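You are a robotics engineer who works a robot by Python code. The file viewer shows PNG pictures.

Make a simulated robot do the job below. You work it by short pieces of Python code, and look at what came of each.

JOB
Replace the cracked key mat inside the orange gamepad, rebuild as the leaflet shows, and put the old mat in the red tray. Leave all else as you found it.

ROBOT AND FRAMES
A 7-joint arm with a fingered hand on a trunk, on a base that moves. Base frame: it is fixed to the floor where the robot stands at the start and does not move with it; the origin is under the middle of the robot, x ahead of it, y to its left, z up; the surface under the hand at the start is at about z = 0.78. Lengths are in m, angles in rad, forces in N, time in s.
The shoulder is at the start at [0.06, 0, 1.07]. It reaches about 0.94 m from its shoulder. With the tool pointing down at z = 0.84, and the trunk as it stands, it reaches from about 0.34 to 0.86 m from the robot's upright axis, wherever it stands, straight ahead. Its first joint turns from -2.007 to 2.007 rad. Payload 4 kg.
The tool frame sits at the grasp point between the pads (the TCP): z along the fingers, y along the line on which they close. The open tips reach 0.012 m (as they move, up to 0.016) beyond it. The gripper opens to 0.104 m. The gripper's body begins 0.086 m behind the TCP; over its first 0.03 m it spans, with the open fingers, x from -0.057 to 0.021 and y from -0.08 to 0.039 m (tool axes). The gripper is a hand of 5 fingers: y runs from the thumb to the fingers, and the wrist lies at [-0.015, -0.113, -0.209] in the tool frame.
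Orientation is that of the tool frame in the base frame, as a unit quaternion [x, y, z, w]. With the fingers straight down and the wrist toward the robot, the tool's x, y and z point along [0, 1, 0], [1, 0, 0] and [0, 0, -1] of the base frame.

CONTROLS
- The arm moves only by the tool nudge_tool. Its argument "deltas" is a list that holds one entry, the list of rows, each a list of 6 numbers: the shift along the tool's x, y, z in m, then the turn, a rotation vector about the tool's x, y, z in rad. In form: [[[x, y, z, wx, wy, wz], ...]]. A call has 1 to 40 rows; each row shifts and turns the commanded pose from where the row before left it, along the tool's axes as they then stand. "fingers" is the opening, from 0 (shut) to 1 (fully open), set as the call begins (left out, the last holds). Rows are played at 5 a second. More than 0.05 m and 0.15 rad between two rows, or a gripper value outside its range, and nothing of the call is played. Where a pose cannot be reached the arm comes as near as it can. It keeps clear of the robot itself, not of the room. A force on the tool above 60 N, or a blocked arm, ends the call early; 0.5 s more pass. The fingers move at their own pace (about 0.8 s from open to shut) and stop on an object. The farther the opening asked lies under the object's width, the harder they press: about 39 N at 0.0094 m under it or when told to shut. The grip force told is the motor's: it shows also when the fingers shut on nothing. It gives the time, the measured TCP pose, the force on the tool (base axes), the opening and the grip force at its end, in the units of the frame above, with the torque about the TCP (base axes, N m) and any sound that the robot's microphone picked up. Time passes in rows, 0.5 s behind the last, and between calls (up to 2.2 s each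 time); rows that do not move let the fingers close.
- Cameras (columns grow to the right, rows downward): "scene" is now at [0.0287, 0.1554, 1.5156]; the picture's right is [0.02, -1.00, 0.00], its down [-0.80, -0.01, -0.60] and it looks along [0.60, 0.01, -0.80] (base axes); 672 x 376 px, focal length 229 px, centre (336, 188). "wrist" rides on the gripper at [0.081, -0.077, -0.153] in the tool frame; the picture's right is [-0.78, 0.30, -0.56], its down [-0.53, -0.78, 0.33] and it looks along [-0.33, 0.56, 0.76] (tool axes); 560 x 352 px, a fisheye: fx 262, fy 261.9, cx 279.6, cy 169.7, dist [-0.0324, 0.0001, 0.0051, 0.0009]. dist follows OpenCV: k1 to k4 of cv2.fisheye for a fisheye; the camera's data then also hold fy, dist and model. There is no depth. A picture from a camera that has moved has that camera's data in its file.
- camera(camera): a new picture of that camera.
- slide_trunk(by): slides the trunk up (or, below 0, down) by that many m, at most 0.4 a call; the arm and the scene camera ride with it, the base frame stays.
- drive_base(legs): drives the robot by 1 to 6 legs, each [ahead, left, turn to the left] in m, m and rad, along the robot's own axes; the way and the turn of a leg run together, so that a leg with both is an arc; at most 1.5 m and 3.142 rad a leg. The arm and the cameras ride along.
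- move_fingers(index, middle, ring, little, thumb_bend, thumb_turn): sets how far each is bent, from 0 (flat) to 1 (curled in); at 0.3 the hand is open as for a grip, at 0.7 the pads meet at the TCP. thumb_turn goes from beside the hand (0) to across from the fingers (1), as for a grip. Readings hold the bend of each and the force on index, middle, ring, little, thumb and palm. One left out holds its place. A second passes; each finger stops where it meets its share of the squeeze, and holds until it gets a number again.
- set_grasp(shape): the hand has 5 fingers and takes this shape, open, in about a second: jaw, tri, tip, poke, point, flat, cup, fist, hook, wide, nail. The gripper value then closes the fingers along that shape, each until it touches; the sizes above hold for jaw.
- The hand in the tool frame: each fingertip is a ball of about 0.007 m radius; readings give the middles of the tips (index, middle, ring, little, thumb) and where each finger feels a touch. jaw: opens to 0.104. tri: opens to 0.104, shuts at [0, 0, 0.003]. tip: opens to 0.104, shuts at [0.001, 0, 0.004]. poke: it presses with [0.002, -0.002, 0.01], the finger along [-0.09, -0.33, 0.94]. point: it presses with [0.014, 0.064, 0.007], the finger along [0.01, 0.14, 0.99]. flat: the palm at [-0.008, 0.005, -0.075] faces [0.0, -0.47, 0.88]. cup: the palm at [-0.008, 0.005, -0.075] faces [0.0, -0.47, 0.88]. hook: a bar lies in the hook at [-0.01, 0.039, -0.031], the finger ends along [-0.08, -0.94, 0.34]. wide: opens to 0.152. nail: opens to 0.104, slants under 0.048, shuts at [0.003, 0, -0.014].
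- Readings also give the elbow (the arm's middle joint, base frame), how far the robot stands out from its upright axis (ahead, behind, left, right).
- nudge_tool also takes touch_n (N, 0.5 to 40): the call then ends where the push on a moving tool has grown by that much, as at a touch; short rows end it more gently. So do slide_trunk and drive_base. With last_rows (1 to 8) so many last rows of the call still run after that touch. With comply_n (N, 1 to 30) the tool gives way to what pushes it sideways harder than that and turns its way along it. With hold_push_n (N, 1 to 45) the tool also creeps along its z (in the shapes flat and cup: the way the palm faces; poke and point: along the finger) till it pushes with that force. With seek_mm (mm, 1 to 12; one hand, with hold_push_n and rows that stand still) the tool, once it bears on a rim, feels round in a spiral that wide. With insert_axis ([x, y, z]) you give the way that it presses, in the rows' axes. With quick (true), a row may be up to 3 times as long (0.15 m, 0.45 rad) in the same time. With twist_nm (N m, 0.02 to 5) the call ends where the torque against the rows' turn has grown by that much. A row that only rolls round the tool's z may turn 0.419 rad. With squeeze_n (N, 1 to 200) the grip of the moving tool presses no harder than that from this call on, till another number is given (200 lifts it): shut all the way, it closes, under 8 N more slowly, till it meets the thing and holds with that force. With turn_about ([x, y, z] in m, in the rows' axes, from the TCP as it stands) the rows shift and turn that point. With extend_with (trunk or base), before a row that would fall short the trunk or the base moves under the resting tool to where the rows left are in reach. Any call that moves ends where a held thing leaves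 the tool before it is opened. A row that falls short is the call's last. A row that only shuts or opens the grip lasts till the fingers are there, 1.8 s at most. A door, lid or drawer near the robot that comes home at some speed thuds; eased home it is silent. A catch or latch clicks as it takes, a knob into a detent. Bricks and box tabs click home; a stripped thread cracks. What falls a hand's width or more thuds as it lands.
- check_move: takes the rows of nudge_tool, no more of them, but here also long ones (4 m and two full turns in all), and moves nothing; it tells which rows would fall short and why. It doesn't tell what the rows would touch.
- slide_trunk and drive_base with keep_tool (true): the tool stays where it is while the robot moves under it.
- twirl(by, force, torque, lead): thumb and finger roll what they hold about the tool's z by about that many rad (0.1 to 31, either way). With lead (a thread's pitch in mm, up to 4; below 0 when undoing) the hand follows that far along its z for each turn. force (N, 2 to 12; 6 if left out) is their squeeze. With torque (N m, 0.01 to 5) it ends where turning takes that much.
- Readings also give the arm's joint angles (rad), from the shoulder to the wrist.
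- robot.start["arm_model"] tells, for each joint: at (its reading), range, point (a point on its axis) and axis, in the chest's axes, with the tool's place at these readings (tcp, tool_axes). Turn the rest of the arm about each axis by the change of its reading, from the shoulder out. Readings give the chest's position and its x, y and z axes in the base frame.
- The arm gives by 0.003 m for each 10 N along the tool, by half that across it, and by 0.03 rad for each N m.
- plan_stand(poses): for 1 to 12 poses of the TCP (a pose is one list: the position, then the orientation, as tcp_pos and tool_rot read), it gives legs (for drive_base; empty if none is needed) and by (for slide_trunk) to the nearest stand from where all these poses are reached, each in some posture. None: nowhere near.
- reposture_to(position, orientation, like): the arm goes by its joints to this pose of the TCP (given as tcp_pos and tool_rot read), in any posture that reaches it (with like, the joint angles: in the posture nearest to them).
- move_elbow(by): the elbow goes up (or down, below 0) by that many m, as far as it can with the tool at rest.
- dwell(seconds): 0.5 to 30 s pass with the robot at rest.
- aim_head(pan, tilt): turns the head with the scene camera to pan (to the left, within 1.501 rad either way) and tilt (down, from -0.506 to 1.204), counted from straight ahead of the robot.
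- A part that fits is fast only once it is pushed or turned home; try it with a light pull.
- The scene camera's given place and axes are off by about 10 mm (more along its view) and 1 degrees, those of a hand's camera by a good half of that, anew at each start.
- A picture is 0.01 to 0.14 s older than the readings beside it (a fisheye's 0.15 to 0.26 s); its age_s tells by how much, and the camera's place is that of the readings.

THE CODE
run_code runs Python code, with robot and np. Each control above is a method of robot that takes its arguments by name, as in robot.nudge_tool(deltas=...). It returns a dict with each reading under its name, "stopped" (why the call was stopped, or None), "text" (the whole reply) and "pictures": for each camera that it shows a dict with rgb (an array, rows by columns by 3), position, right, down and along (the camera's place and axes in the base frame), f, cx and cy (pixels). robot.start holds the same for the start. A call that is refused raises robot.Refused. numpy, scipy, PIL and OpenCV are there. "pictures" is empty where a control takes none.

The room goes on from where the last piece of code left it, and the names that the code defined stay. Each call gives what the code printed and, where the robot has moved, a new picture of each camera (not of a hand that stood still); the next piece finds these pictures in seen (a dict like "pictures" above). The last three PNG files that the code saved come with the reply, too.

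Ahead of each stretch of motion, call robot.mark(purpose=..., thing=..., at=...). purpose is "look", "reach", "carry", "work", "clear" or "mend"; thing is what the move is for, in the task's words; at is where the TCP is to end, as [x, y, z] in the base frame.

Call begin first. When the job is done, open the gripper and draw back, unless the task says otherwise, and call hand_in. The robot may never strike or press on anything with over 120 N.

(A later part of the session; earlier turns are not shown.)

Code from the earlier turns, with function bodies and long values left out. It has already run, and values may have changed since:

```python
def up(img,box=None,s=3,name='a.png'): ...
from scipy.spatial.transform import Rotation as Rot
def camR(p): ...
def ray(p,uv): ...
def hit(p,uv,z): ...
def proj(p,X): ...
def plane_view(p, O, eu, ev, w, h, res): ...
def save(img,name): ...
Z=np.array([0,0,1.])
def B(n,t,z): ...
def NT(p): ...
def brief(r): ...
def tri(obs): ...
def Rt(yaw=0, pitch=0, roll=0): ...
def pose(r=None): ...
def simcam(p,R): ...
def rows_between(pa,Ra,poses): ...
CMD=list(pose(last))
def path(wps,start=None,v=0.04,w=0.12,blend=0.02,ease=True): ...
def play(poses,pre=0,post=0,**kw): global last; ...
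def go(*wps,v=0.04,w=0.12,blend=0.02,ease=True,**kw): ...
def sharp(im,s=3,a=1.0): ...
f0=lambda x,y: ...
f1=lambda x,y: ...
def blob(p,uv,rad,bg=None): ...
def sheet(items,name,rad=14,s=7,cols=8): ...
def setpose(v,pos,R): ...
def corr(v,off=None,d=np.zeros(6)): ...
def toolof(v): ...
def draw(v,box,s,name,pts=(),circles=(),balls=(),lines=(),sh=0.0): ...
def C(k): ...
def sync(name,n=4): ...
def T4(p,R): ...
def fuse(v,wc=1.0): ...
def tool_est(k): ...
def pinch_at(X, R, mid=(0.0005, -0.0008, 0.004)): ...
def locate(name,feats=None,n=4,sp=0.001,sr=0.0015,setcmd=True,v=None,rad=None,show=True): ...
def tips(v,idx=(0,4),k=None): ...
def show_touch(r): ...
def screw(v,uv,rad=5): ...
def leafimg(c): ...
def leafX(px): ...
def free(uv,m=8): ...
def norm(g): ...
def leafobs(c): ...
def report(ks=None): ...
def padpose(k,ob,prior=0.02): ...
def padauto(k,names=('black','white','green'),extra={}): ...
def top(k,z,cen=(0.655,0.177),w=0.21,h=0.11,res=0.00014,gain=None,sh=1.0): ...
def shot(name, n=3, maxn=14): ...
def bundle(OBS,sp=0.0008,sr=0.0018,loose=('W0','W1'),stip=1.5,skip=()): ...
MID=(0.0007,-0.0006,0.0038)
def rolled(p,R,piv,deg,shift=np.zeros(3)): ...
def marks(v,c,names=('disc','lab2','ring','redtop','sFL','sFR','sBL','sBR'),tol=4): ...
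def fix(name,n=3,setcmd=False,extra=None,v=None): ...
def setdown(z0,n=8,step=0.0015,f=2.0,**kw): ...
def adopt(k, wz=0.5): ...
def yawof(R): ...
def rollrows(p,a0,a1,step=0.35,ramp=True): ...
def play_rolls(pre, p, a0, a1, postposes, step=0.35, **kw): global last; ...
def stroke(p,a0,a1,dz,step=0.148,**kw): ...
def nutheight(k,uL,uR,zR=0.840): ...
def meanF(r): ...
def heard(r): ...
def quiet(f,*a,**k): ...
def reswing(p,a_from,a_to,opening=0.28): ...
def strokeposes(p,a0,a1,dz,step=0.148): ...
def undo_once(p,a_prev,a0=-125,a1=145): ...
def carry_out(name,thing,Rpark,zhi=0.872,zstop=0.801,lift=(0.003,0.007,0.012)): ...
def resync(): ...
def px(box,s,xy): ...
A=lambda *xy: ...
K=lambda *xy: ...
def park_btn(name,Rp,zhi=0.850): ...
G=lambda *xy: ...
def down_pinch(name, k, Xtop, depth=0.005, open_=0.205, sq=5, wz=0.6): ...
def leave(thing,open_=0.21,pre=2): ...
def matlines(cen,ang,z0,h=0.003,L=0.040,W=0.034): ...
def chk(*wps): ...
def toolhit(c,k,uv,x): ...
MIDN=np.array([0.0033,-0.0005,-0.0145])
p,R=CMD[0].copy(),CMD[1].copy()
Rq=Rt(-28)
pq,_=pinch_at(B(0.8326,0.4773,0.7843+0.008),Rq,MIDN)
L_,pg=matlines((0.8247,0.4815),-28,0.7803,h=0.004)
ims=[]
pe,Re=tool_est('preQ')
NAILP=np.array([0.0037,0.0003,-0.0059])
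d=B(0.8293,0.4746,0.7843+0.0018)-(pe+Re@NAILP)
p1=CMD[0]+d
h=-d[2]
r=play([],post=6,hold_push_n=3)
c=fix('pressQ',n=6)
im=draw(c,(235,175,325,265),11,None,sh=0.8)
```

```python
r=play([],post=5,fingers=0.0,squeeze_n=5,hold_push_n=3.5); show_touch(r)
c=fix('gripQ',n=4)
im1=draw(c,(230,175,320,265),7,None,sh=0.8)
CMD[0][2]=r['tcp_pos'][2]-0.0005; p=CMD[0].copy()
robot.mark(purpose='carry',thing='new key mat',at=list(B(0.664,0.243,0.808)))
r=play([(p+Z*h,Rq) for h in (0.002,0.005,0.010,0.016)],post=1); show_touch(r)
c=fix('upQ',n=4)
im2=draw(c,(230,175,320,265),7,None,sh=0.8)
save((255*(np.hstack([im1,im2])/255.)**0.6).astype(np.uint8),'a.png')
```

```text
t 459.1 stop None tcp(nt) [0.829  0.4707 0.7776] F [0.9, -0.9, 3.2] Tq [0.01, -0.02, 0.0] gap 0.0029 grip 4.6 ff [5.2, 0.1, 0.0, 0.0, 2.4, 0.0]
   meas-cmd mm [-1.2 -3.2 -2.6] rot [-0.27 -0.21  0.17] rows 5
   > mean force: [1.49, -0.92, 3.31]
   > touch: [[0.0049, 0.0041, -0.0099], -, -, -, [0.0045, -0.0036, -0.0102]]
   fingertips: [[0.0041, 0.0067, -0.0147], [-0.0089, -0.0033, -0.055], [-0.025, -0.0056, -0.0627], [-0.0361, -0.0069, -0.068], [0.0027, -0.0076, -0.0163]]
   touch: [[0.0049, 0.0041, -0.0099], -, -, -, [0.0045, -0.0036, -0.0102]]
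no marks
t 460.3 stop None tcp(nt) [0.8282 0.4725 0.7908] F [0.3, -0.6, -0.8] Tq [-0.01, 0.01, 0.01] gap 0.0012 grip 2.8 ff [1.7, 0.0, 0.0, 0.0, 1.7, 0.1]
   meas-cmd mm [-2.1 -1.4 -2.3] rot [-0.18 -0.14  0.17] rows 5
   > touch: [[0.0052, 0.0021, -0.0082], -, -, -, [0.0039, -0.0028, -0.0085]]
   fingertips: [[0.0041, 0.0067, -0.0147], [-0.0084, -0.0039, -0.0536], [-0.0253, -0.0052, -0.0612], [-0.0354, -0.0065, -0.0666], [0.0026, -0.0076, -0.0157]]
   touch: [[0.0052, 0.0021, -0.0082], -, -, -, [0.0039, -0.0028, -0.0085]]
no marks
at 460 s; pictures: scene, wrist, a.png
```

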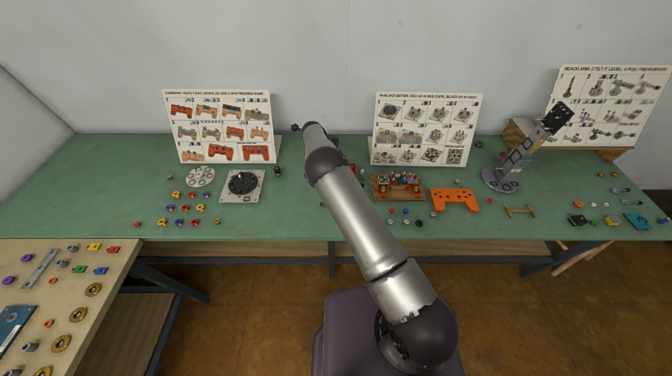

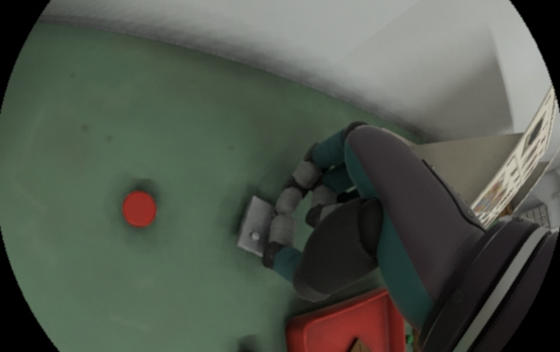

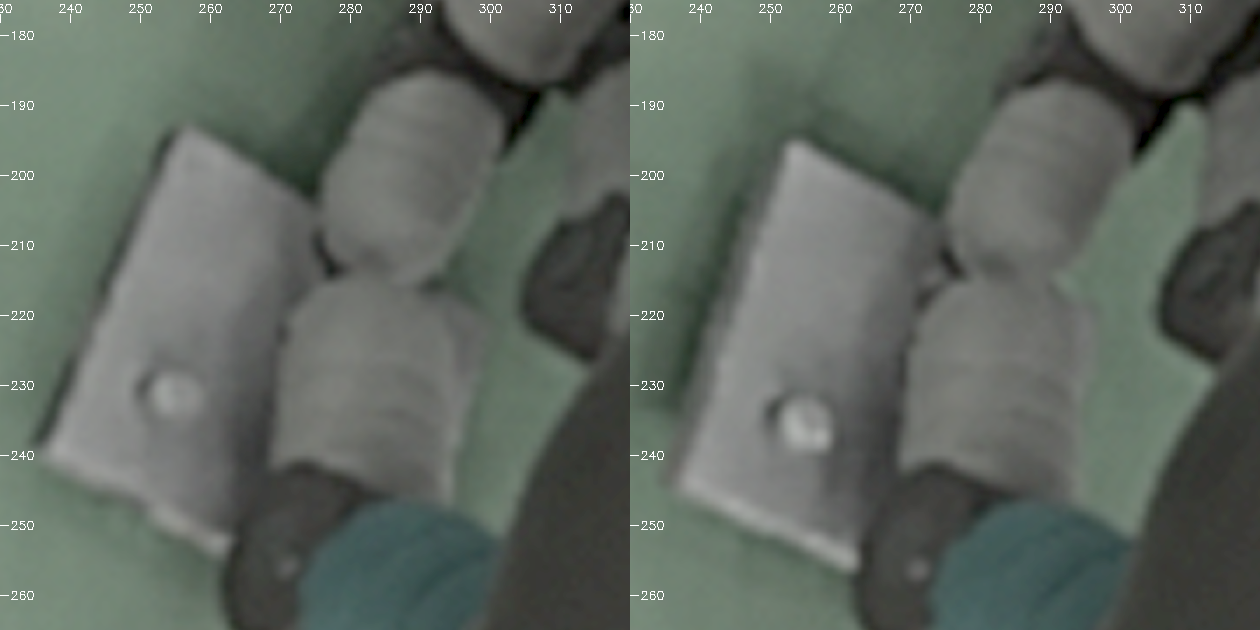

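```python
from scipy.optimize import least_squares
MW,ML=0.0348,0.040
MP={'A':[0.02,MW/2,0],'B':[-0.02,MW/2,0],'D':[0.02,-MW/2,0],'E':[-0.02,-MW/2,0],'pg':[0.012,-0.009,-0.004],'pw':[-0.012,-0.009,-0.004],'pk':[0,0.009,-0.003]}
def toolcam(k):
    c=dict(C(k)); pe,Re=tool_est(k); Rc=Re.T@camR(c)
    c['position']=Re.T@(c['position']-pe); c['right'],c['down'],c['along']=Rc[:,0],Rc[:,1],Rc[:,2]; return c
def matfit(k,ob,peg=None,wp=1.0):
    c=toolcam(k)
    def f(x):
        R=Rot.from_rotvec(x[3:]).as_matrix(); e=[proj(c,x[:3]+R@np.array(MP[n]))-np.array(u) for n,u in ob.items()]
        e=list(np.concatenate(e))
        if peg is not None: e+=list((x[:3]+R@np.array(MP['pk'])-np.array(peg))*1000*wp)
        return e
    s=least_squares(f,[0.004,-0.009,-0.006,0,0,0],x_scale=[1e-3]*3+[0.03]*3)
    print(k,'centre mm',(s.x[:3]*1000).round(1),'rot deg',np.degrees(s.x[3:]).round(1),'res',np.round(s.fun,1)); return s.x
L1=lambda *xy: px((230,175),7,xy); L2=lambda x,y: px((230,175),7,(x-630,y))
matfit('gripQ',{'A':L1(185,124),'D':L1(42,458),'B':L1(492,318),'pg':L1(173,393)},peg=(0.0045,0,-0.0095),wp=0.5)
matfit('upQ',{'A':L2(792,137),'D':L2(677,488),'B':L2(1097,312),'pg':L2(804,424)},peg=(0.0045,-0.0003,-0.0084),wp=0.5)
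c=fix('upQ2',n=6)
im2=draw(c,(230,180,320,270),11,None,sh=0.8)
save((255*(im2/255.)**0.6).astype(np.uint8),'a.png')
```

```text
gripQ centre mm [  4.2 -10.2  -6. ] rot deg [-1.4 -0.  -0.3] res [-0.5 -0.2  0.4 -1.3  0.2 -0.1  0.   1.3 -0.1 -0.6  0.2]
upQ centre mm [  4.2 -11.2  -4.7] rot deg [-1.5  4.3 -5.1] res [-0.   0.2  0.3 -0.7  0.  -0.3 -0.1  0.5  0.1 -1.   0.2]
no marks
at 460 s; pictures: a.png
```

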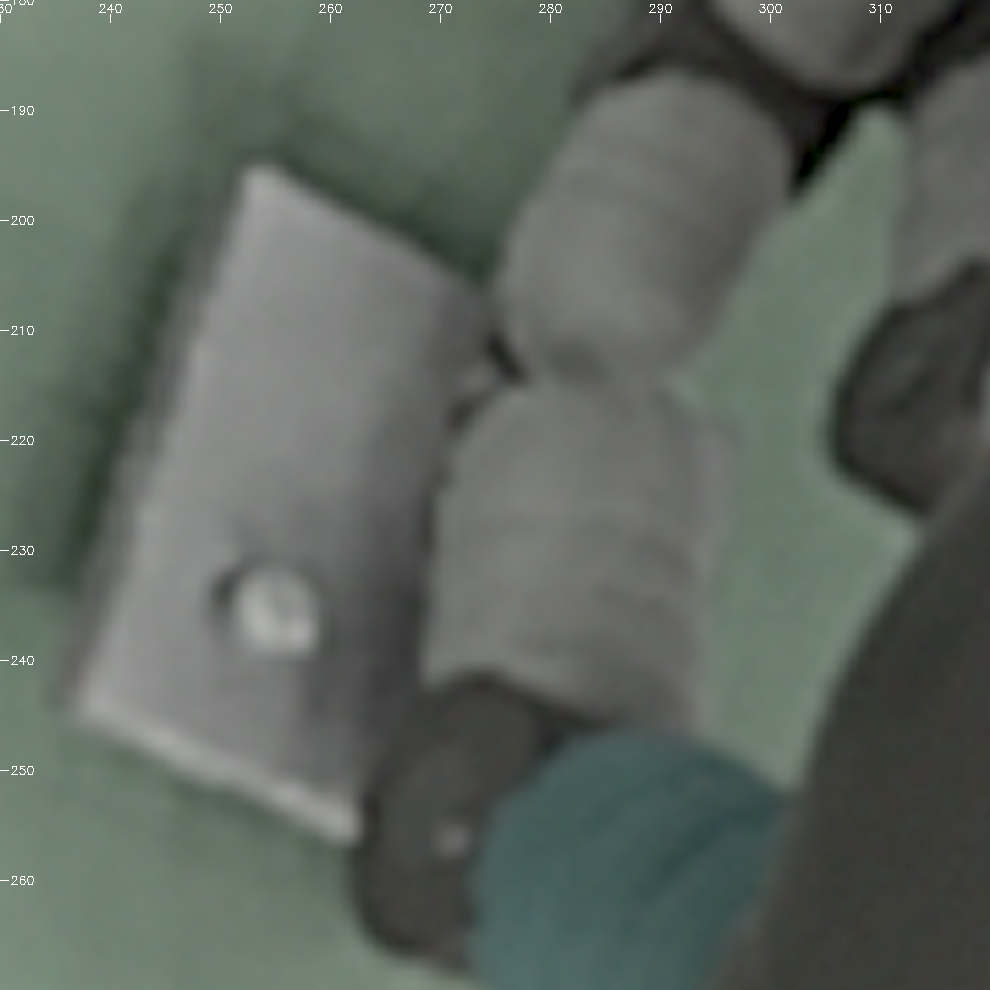

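```python
p=CMD[0].copy(); Rp=Rt(87)
tp=B(0.6605,0.2340,0.8235)-Rp@np.array([0.0042,-0.0107,-0.0047]); print(NT(tp))
r=go((p+Z*0.035,Rt(-22)),(B(0.745,0.41,0.838),Rt(20)),(B(0.68,0.31,0.84),Rt(68)),(tp+Z*0.018,Rp),(tp,Rp),v=0.025,w=0.10,blend=0.014,post=1); show_touch(r)
c=fix('ovF',n=6)
im2=draw(c,(215,175,325,285),9,None,sh=0.8)
save((255*(im2/255.)**0.7).astype(np.uint8),'a.png')
```

```text
[0.6653 0.2445 0.8188]
t 465.6 stop None tcp(nt) [0.6636 0.2424 0.8184] F [0.0, -0.3, -0.4] Tq [-0.03, -0.01, -0.05] gap 0.0001 grip 2.9 ff [1.6, 0.1, 0.1, 0.0, 1.6, 0.0]
   meas-cmd mm [-1.6 -2.  -0.4] rot [-0.09 -0.24  0.13] rows 25
   > touch: [[0.005, 0.0007, -0.0074], -, -, -, [0.0044, -0.0041, -0.008]]
   fingertips: [[0.0043, 0.0066, -0.0138], [-0.0084, -0.0039, -0.0536], [-0.0256, -0.0065, -0.0615], [-0.0354, -0.0065, -0.0666], [0.0026, -0.0076, -0.0157]]
   touch: [[0.005, 0.0007, -0.0074], -, -, -, [0.0044, -0.0041, -0.008]]
ovF tool [0.6632 0.2451 0.8202] est-cmd mm [-2.01  0.63  1.37] deg [ 0.13 -0.11 -0.03] n 3 rms 0.19 {'disc': np.float64(0.1), 'lab2': np.float64(0.1), 'redtop': np.float64(0.3)}
at 466 s; pictures: scene, wrist, a.png
```

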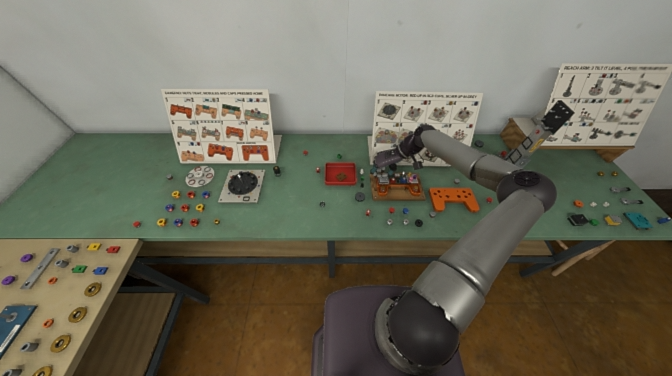

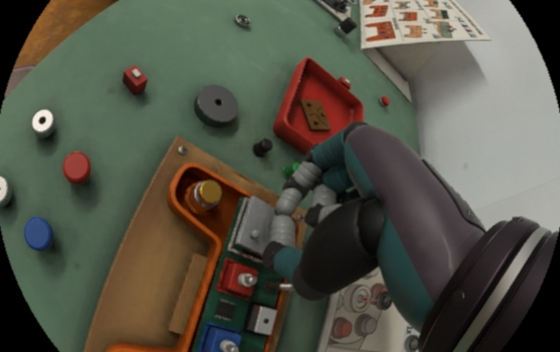

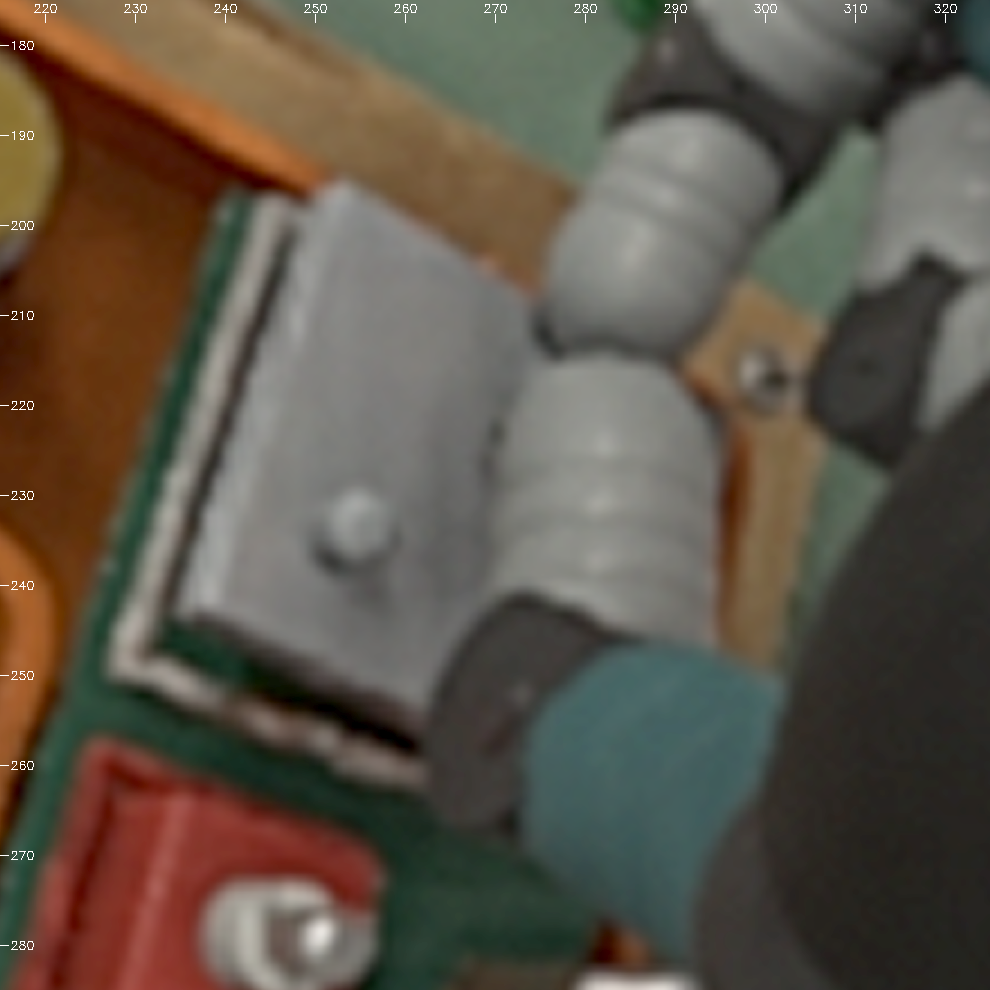

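```python
F=lambda *xy: px((215,175),9,xy)
MP['Db']=[0.02,-MW/2,0.004]; MP['Ab']=[0.02,MW/2,0.004]
x=matfit('ovF',{'A':F(343,181),'D':F(213,613),'Db':F(176,620),'pg':F(358,522),'B':F(729,424)},peg=(0.0047,-0.0015,-0.0075),wp=0.7)
c=C('ovF'); pe,Re=tool_est('ovF')
Rm_=Re@Rot.from_rotvec(x[3:]).as_matrix(); cm=pe+Re@x[:3]
print('mat centre',NT(cm),'u',np.degrees(np.arctan2(*NT(Rm_[:,1])[[1,0]])),'normal',NT(-Rm_[:,2]))
W_=lambda n: cm+Rm_@np.array(MP[n])
print({n:NT(W_(n)+Rm_[:,2]*0.004).round(4) for n in 'ABDE'})
FL=hit(c,F(272,203),0.8128); FR=hit(c,F(122,663),0.8128); RR=hit(c,F(420,772),0.8128)
print(NT(FL),NT(FR),NT(RR),np.linalg.norm(FL-FR))
print('ang front',np.degrees(np.arctan2(*NT(FL-FR)[[1,0]])),'ang side',np.degrees(np.arctan2(*NT(RR-FR)[[1,0]])))
im2=draw(c,(215,175,325,285),9,None,sh=0.8,lines=[[W_(n) for n in 'ABEDA'],[W_(n)+Rm_[:,2]*0.004 for n in 'ADE']],pts=[W_('pg'),FL,FR])
save((255*(im2/255.)**0.7).astype(np.uint8),'a.png')
save(top('ovF',0.8128,cen=(0.6625,0.228),w=0.08,h=0.07,res=0.00008,gain=0.7),'b.png')
```

```text
ovF centre mm [  4.2 -11.6  -5.4] rot deg [ 5.9  2.9 -2.6] res [-0.5  0.3 -0.6 -0.9  0.2 -0.6  0.9  1.4  0.1 -0.4 -0.1 -0.6  0.1]
mat centre [0.6584 0.2337 0.8255] u 89.71701416134616 normal [0.0514 0.0993 0.9937]
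{'A': array([0.6383, 0.2508, 0.8208]), 'B': array([0.6783, 0.2504, 0.8188]), 'D': array([0.6381, 0.2162, 0.8243]), 'E': array([0.6781, 0.2158, 0.8222])}
[0.6385 0.253  0.8128] [0.6398 0.2141 0.8128] [0.6658 0.2159 0.8128] 0.03890849064695809
ang front 91.84708600426283 ang side 3.796577170791072
at 466 s; pictures: a.png, b.png
```

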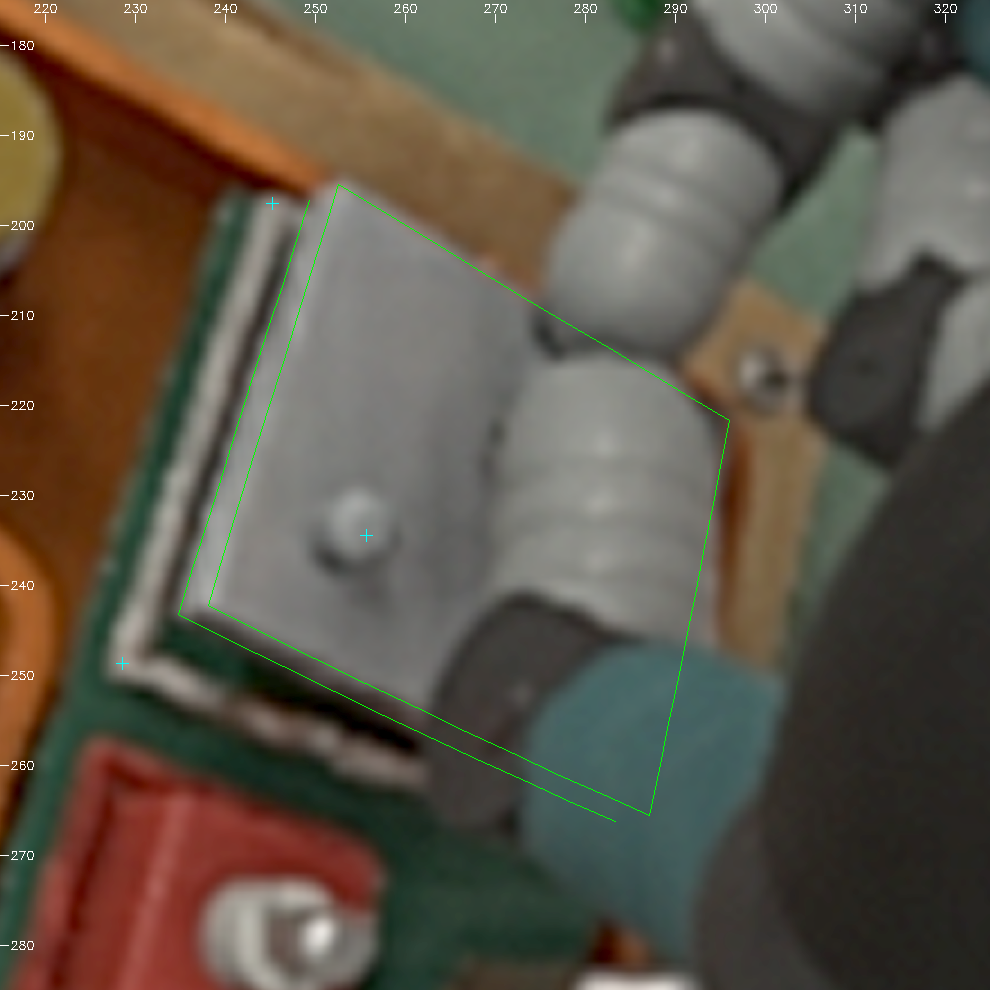

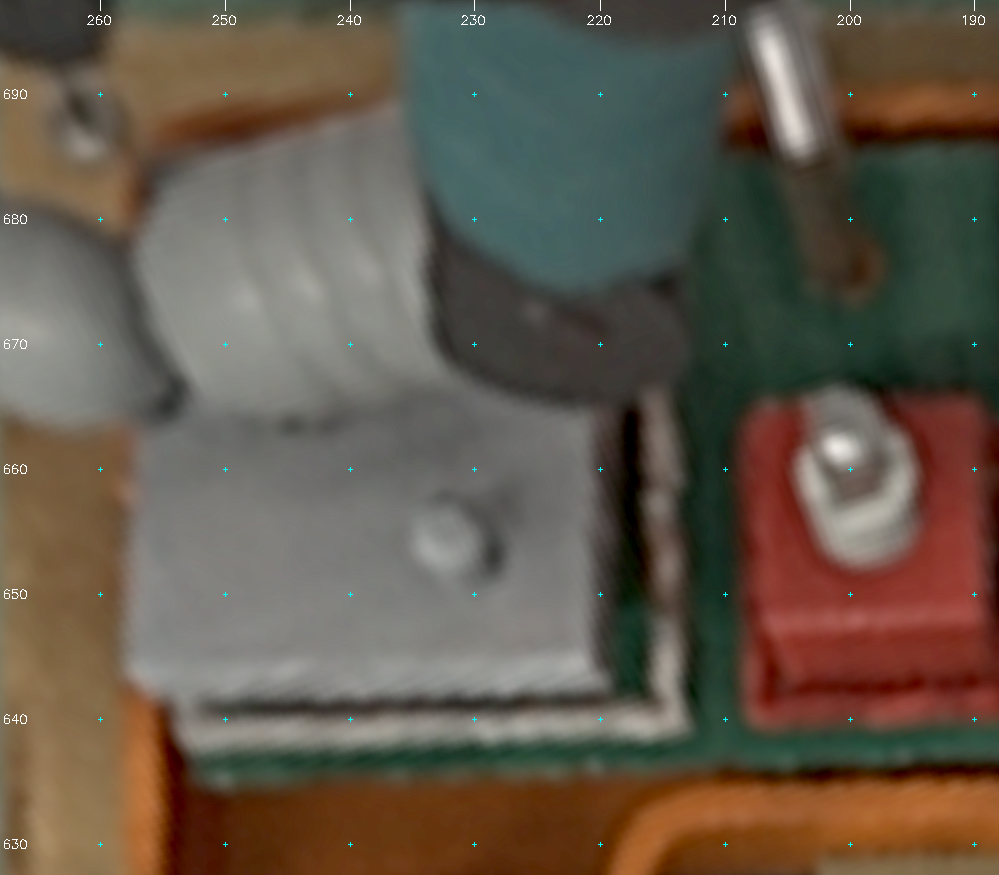

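```python
def move_obj(k,Xobj,Xtgt,Rd):
    # command that moves the held point Xobj (as seen in view k) to Xtgt while turning by Rd (world)
    pe,Re=tool_est(k); pn=Xtgt+Rd@(pe-Xobj)
    return CMD[0]+(pn-pe),Rd@CMD[1]
nm=-Rm_[:,2]; ax=np.cross(nm,Z)
Rd=Rot.from_rotvec(Z*np.radians(2.7)).as_matrix()@Rot.from_rotvec(ax*0.7).as_matrix()
p1,R1=move_obj('ovF',cm+Rm_[:,2]*0.004,B(0.6613,0.2345,0.8158),Rd)
print(NT(p1-CMD[0])*1000)
r=go((p1,R1),v=0.006,w=0.04,blend=0.001,post=1); show_touch(r)
c=fix('ovF2',n=6)
im2=draw(c,(215,175,325,285),9,None,sh=0.8)
save((255*(im2/255.)**0.7).astype(np.uint8),'a.png')
save(top('ovF2',0.8128,cen=(0.6625,0.228),w=0.08,h=0.07,res=0.00008,gain=0.7),'b.png'); print(NT(c['position']))
```

```text
[ 2.568   1.4563 -4.7041]
t 467.0 stop None tcp(nt) [0.666  0.2425 0.8121] F [-0.1, -0.8, 0.0] Tq [0.0, -0.02, 0.01] gap 0.0001 grip 3.0 ff [1.6, 0.0, 0.0, 0.0, 1.6, 0.0]
   meas-cmd mm [-1.8 -3.4 -2. ] rot [ 0.05 -0.05  0.17] rows 6
   > touch: [[0.0044, 0.0004, -0.0083], -, -, -, [0.0052, -0.0039, -0.0083]]
   fingertips: [[0.0043, 0.0066, -0.0138], [-0.0084, -0.0039, -0.0536], [-0.0256, -0.0065, -0.0615], [-0.0354, -0.0065, -0.0666], [0.0026, -0.0076, -0.0157]]
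   touch: [[0.0044, 0.0004, -0.0083], -, -, -, [0.0052, -0.0039, -0.0083]]
ovF2 tool [0.6663 0.2455 0.8149] est-cmd mm [-1.48 -0.38  0.84] deg [ 0.02  0.   -0.11] n 2 rms 0.37 {'disc': np.float64(0.3), 'lab2': np.float64(0.4)}
[0.5819 0.162  0.9578]
at 467 s; pictures: scene, wrist, a.png, b.png
```

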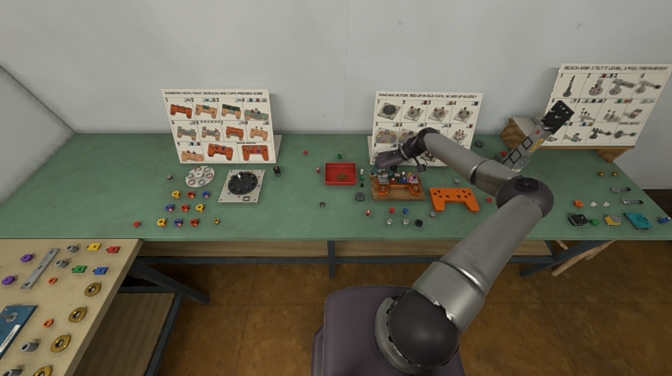

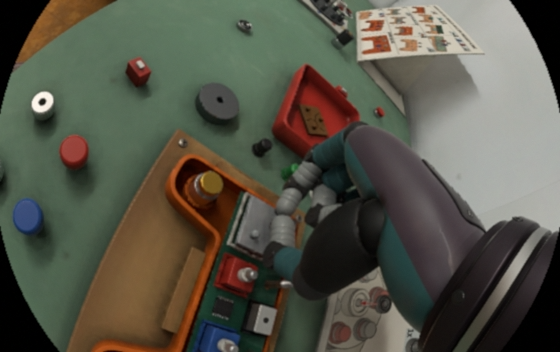

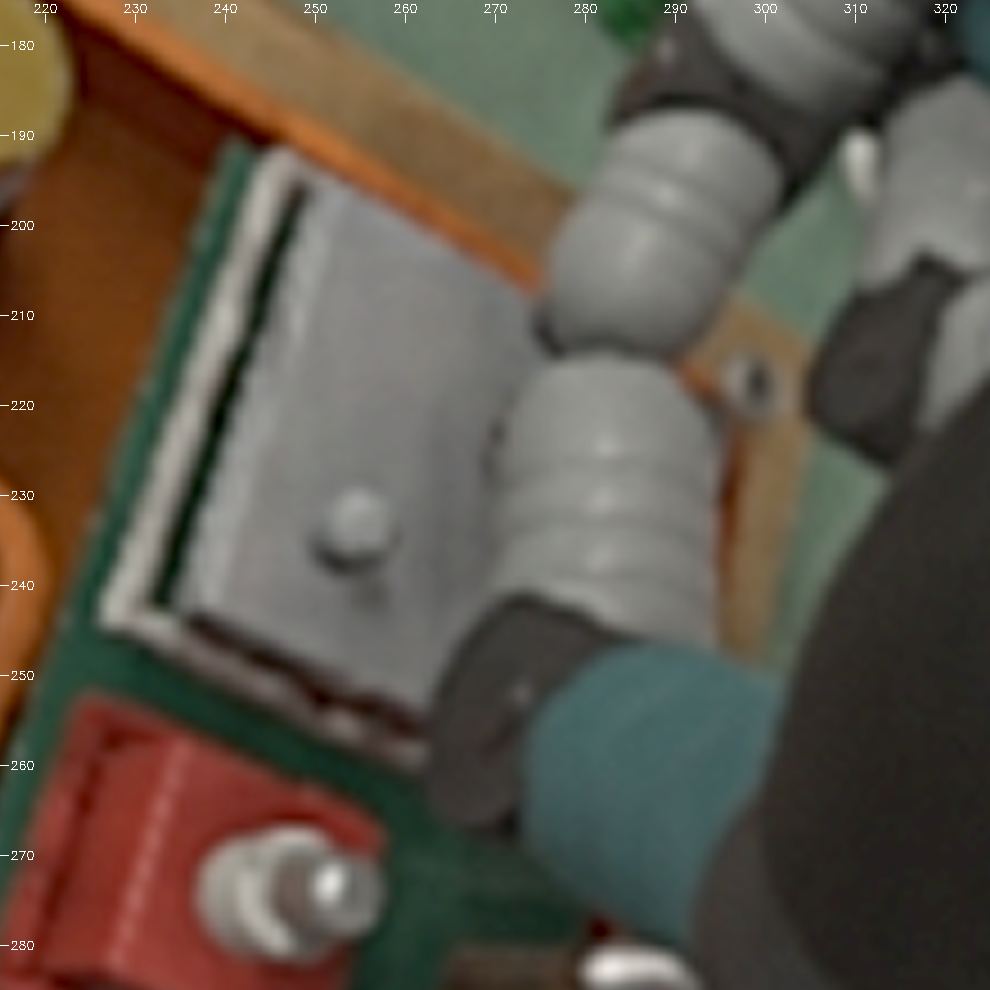

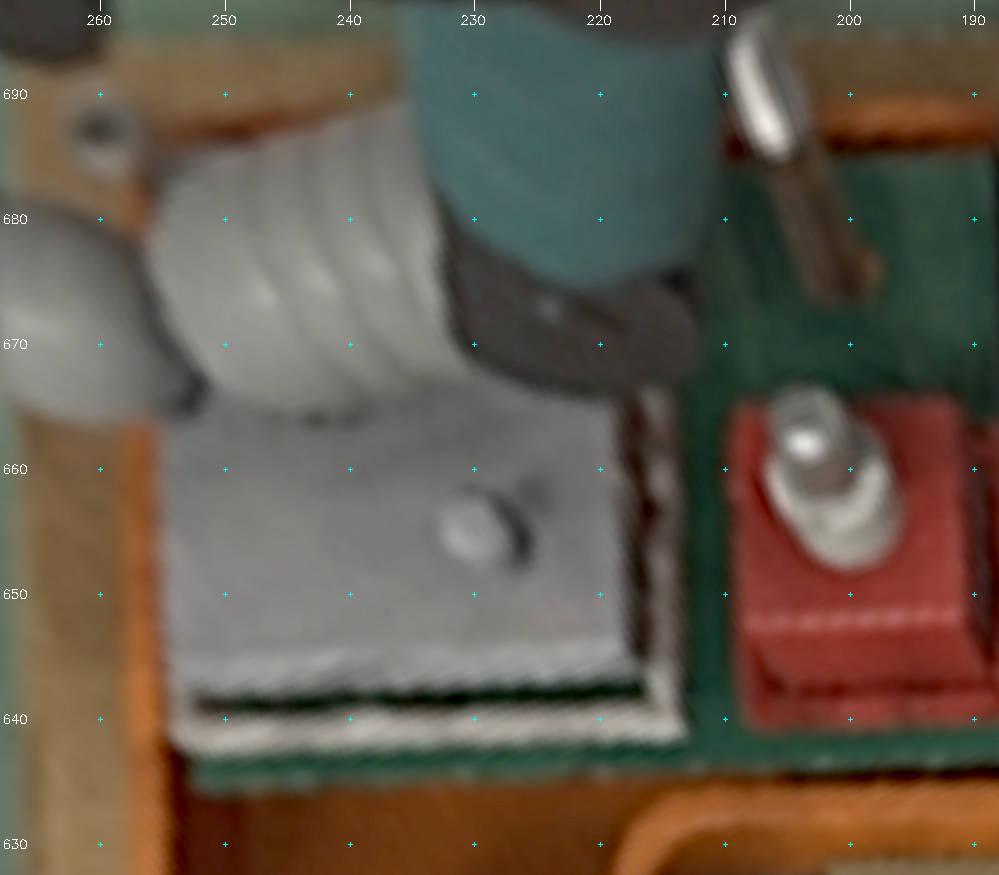

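```python
p=CMD[0]+B(-0.0002,0.0010,0); R=CMD[1].copy()
r=play([(p-Z*h,R) for h in (0.0003,0.0013,0.0023,0.0033,0.0043,0.0053,0.0063,0.0073)],touch_n=1.5); show_touch(r)
if r['stopped']: CMD[0]=np.array([p[0],p[1],r['tcp_pos'][2]+0.001])
c=fix('inF',n=6)
im2=draw(c,(215,175,325,285),9,None,sh=0.8)
save((255*(im2/255.)**0.7).astype(np.uint8),'a.png')
save(top('inF',0.8128,cen=(0.6625,0.228),w=0.08,h=0.07,res=0.00008,gain=0.7),'b.png'); print(NT(c['position']))
```

```text
t 468.8 stop stopped in row 7: the force on the tool changed by as much as was asked; the commanded pose now lies on the row's line, as far along as the tool got tcp(nt) [0.6668 0.2447 0.8095] F [-0.2, 1.1, -0.5] Tq [0.01, 0.0, -0.02] gap 0.0002 grip 3.2 ff [1.8, 0.0, 0.0, 0.0, 1.7, 0.0]
   meas-cmd mm [0. 0. 0.] rot [ 0.05 -0.05  0.17] rows 8
   > touch: [[0.0058, 0.0011, -0.0078], -, -, -, [0.005, -0.0032, -0.0073]]
   > stopped in row 7: the force on the tool changed by as much as was asked; the commanded pose now lies on the row's line, as far along as the tool got
   fingertips: [[0.0043, 0.0066, -0.0138], [-0.0084, -0.0039, -0.0536], [-0.0256, -0.0065, -0.0615], [-0.0354, -0.0065, -0.0666], [0.0026, -0.0076, -0.0157]]
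   touch: [[0.0058, 0.0011, -0.0078], -, -, -, [0.005, -0.0032, -0.0073]]
inF tool [0.6665 0.2461 0.8111] est-cmd mm [-1.13 -0.85  0.64] deg [ 0.01 -0.01 -0.07] n 2 rms 0.15 {'disc': np.float64(0.1), 'lab2': np.float64(0.2)}
[0.5821 0.1625 0.954 ]
at 469 s; pictures: scene, wrist, a.png, b.png
```

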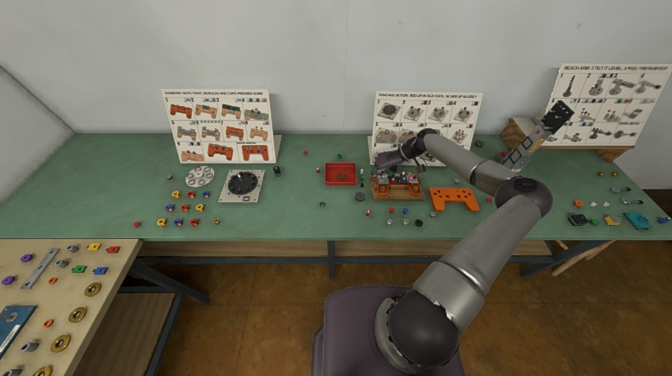

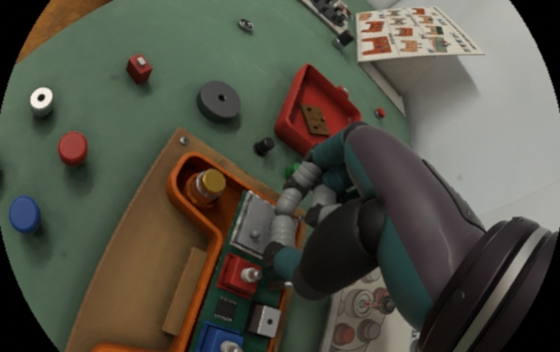

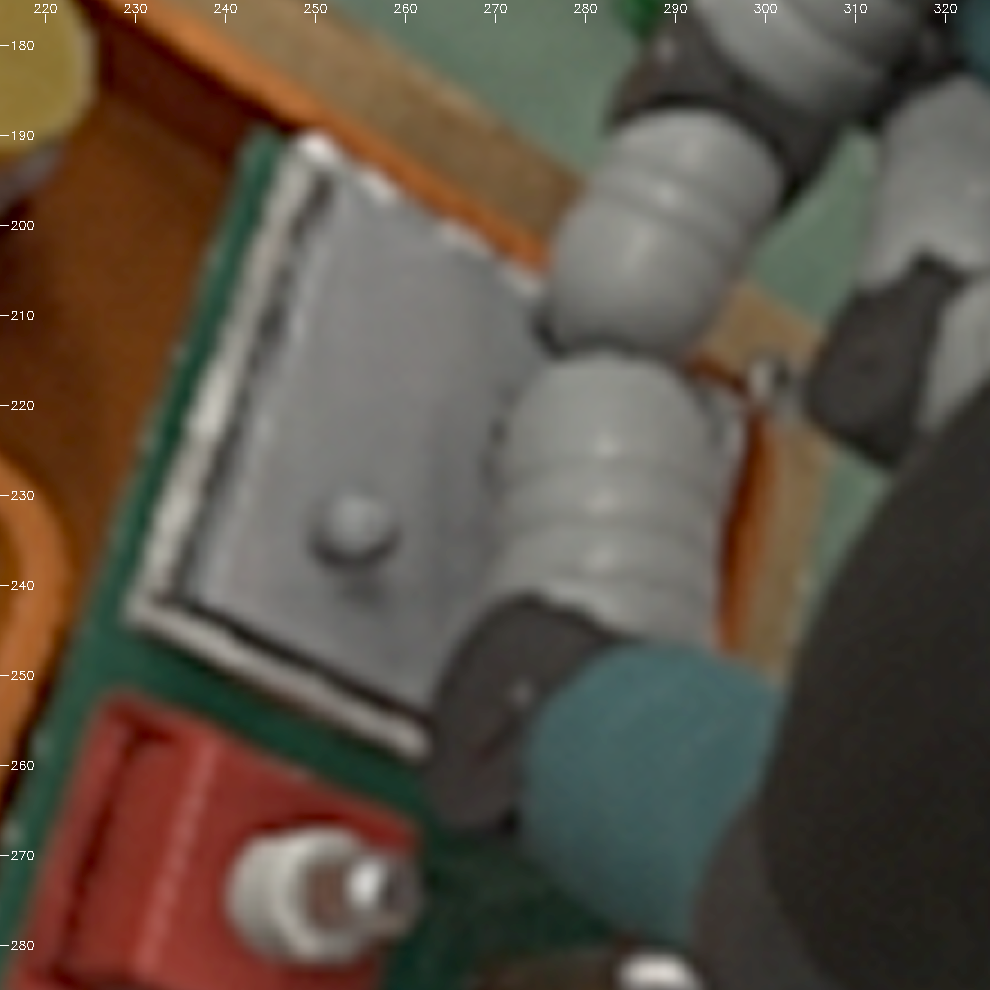

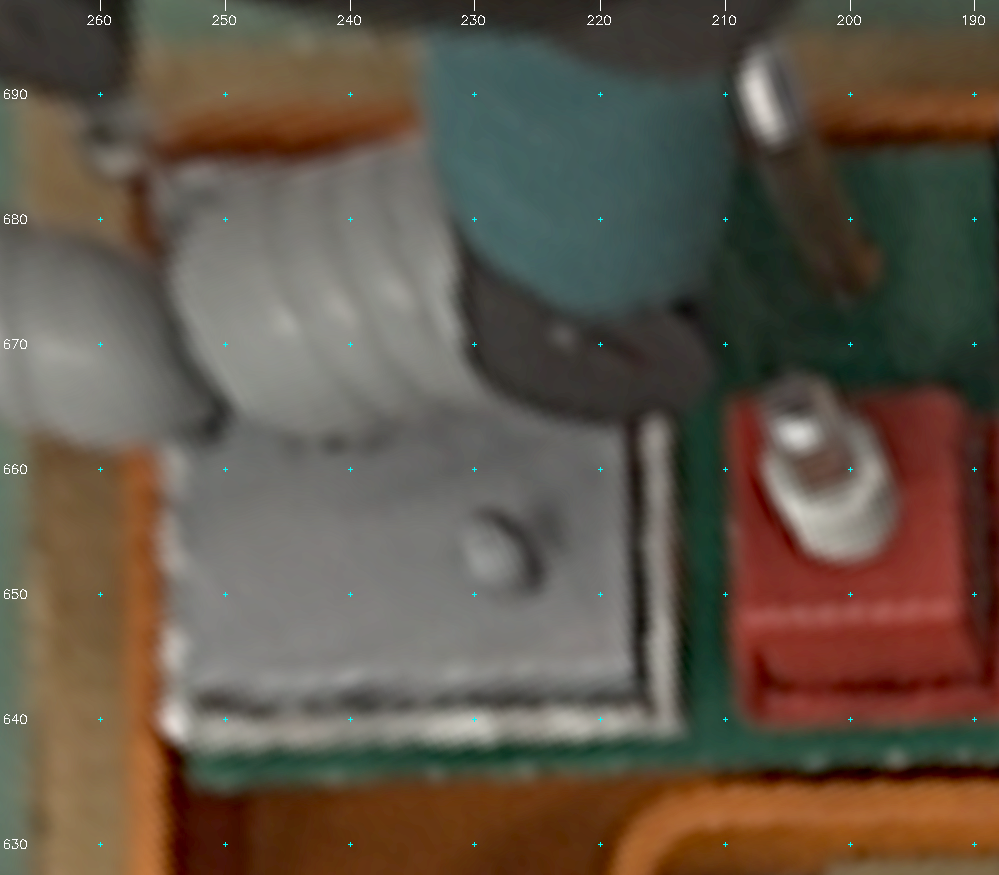

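```python
p,R=CMD[0].copy(),CMD[1].copy()
robot.mark(purpose='clear',thing='new key mat',at=list(B(0.675,0.262,0.853)))
r=play([(p-Z*0.0008,R)]*2+[(p+Z*h,R) for h in (0.001,0.006)]+path([(p+Z*0.02,R),(B(0.675,0.262,0.853),Rt(45))],start=(p+Z*0.006,R),v=0.03,w=0.14,blend=0.008),fingers=0.075)
last=robot.set_grasp(shape='tip')
c=fix('matIn',n=6)
im2=draw(c,(205,180,315,290),9,None,sh=0.8)
save((255*(im2/255.)**0.7).astype(np.uint8),'a.png')
save(top('matIn',0.8145,cen=(0.6625,0.228),w=0.08,h=0.07,res=0.00008,gain=0.7),'b.png'); print(NT(c['position']))
```

```text
t 472.3 stop None tcp(nt) [0.6733 0.2587 0.8528] F [-0.6, -0.4, -0.7] Tq [-0.02, 0.02, 0.05] gap 0.0085 grip 0.1 ff [0.1, 0.1, 0.1, 0.1, 0.1, 0.0]
   meas-cmd mm [-1.7 -3.3 -0.2] rot [-0.09 -0.33  0.1 ] rows 13
matIn tool [0.6742 0.2606 0.8531] est-cmd mm [-0.83 -1.4   0.06] deg [-0.15 -0.13 -0.11] n 7 rms 0.18 {'disc': np.float64(0.2), 'lab2': np.float64(0.1), 'redtop': np.float64(0.2), 'sFL': np.float64(0.3)}
[0.5659 0.265  1.0039]
at 473 s; pictures: scene, wrist, a.png, b.png
```

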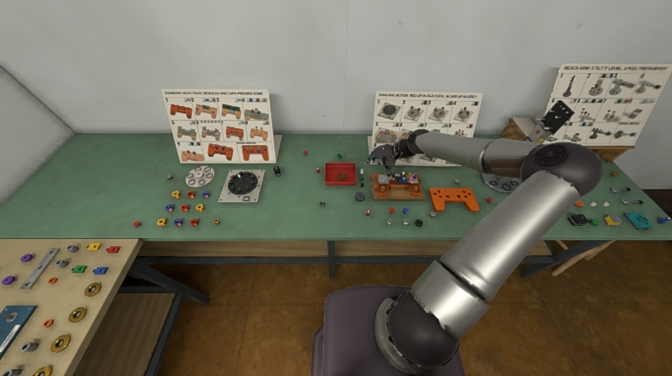

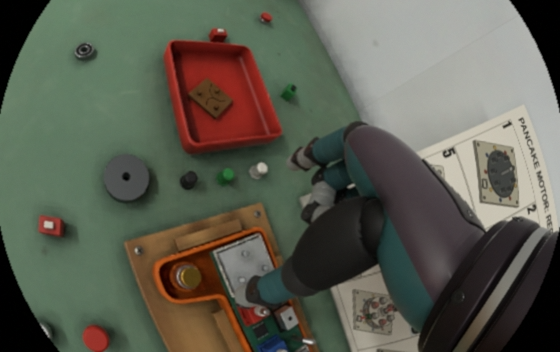

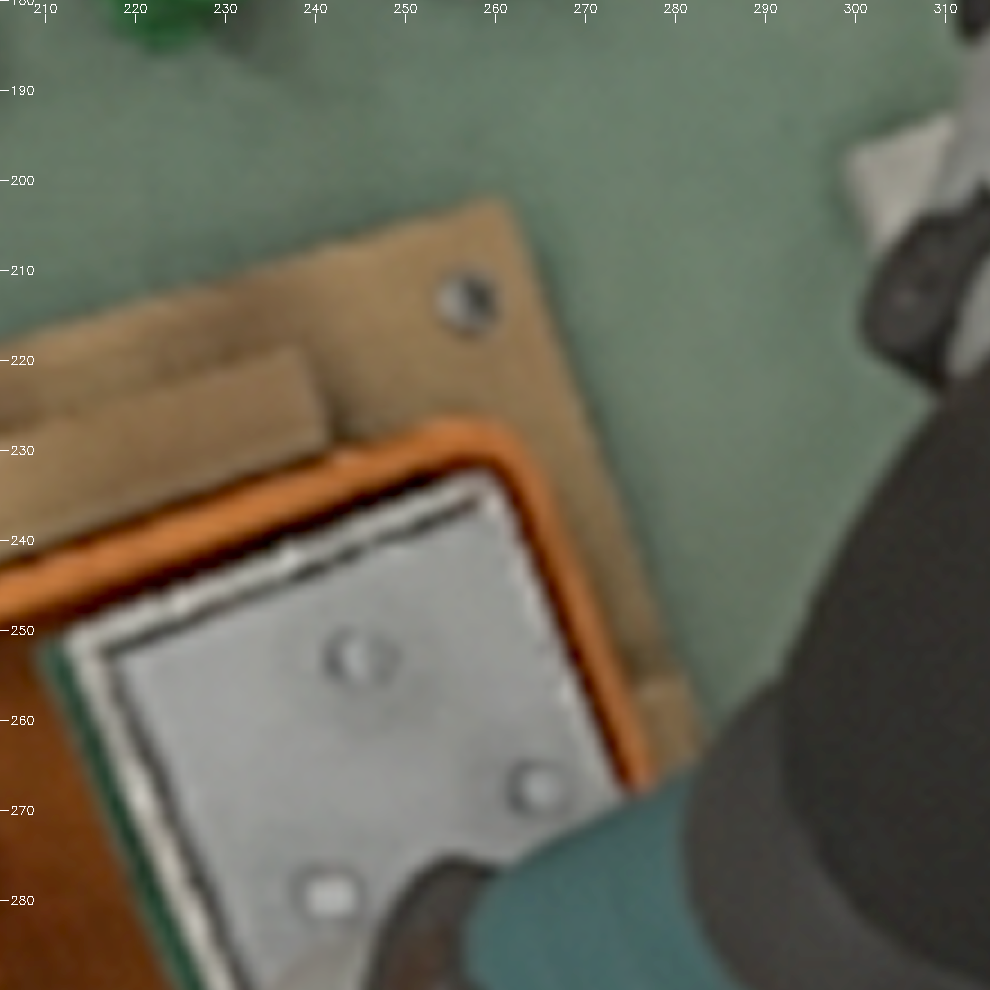

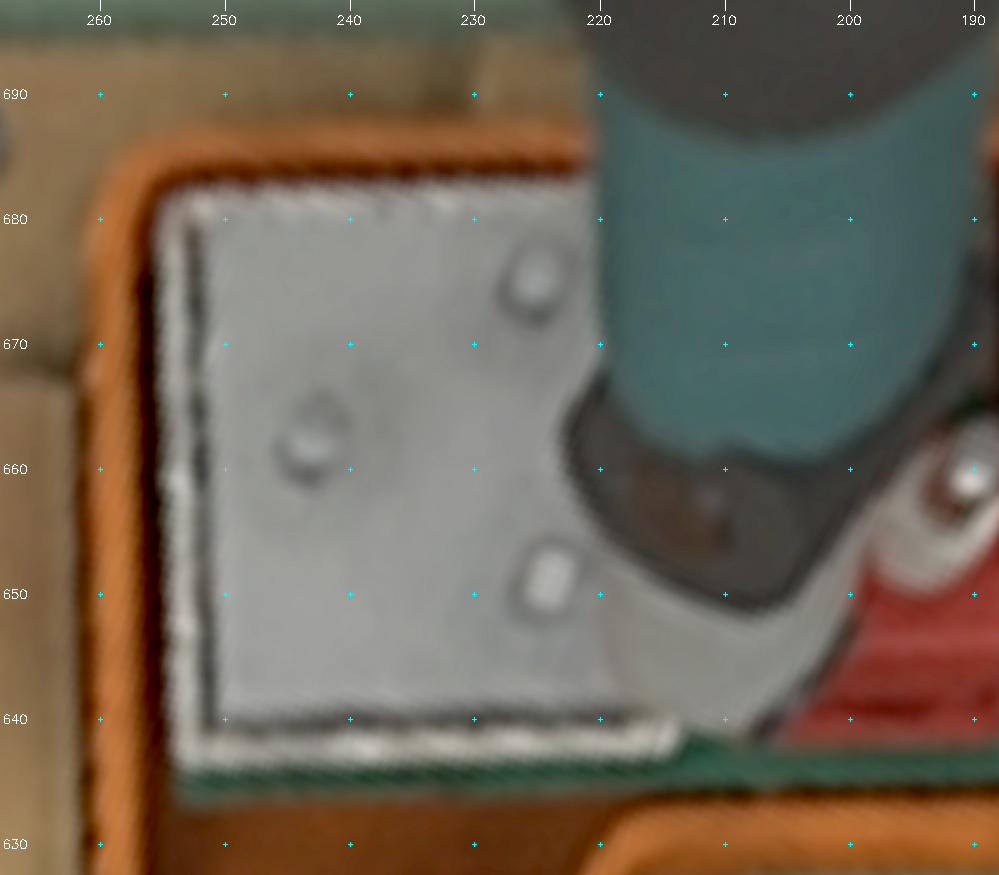

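```python
c=C('matIn')
draw(c,(170,150,290,200),9,'a.png',sh=0.8,circles=[(B(0.7235,0.3135,0.7958),0.0055),(B(0.684,0.314,0.7958),0.0055),(B(0.647,0.316,0.7958),0.0055)])
Rw=Rt(25); pw,_=pinch_at(B(0.7235,0.3135,0.7958-0.0045),Rw,MID)
robot.mark(purpose='reach',thing='white button',at=list(pw))
r=go((pw+Z*0.045,Rw),(pw+Z*0.015,Rw),v=0.028,w=0.14,blend=0.014,post=1,fingers=0.215,squeeze_n=20)
c=fix('preW2',n=4)
t_=tips(c,k='preW2'); print([NT(x[0]) for x in t_])
draw(c,(205,175,315,285),9,'b.png',sh=0.8,circles=[(B(0.7235,0.3135,0.7958),0.0055),(B(0.7235,0.3135,0.7813),0.007)],balls=t_);
```

```text
t 475.4 stop None tcp(nt) [0.7232 0.31   0.8098] F [-0.1, -0.8, 0.2] Tq [0.0, -0.01, -0.01] gap 0.0204 grip 0.0 ff [0.0, 0.1, 0.0, 0.0, 0.0, 0.0]
   meas-cmd mm [-1.2 -3.1 -0.3] rot [-0.05 -0.1  -0.08] rows 7
preW2 tool [0.724  0.312  0.8094] est-cmd mm [-0.31 -1.09 -0.68] deg [-0.   -0.04  0.03] n 1 rms 0.02 {'disc': np.float64(0.0)}
[array([0.7386, 0.3189, 0.8054]), array([0.7072, 0.3036, 0.8062])]
at 475 s; pictures: scene, wrist, a.png, b.png
```

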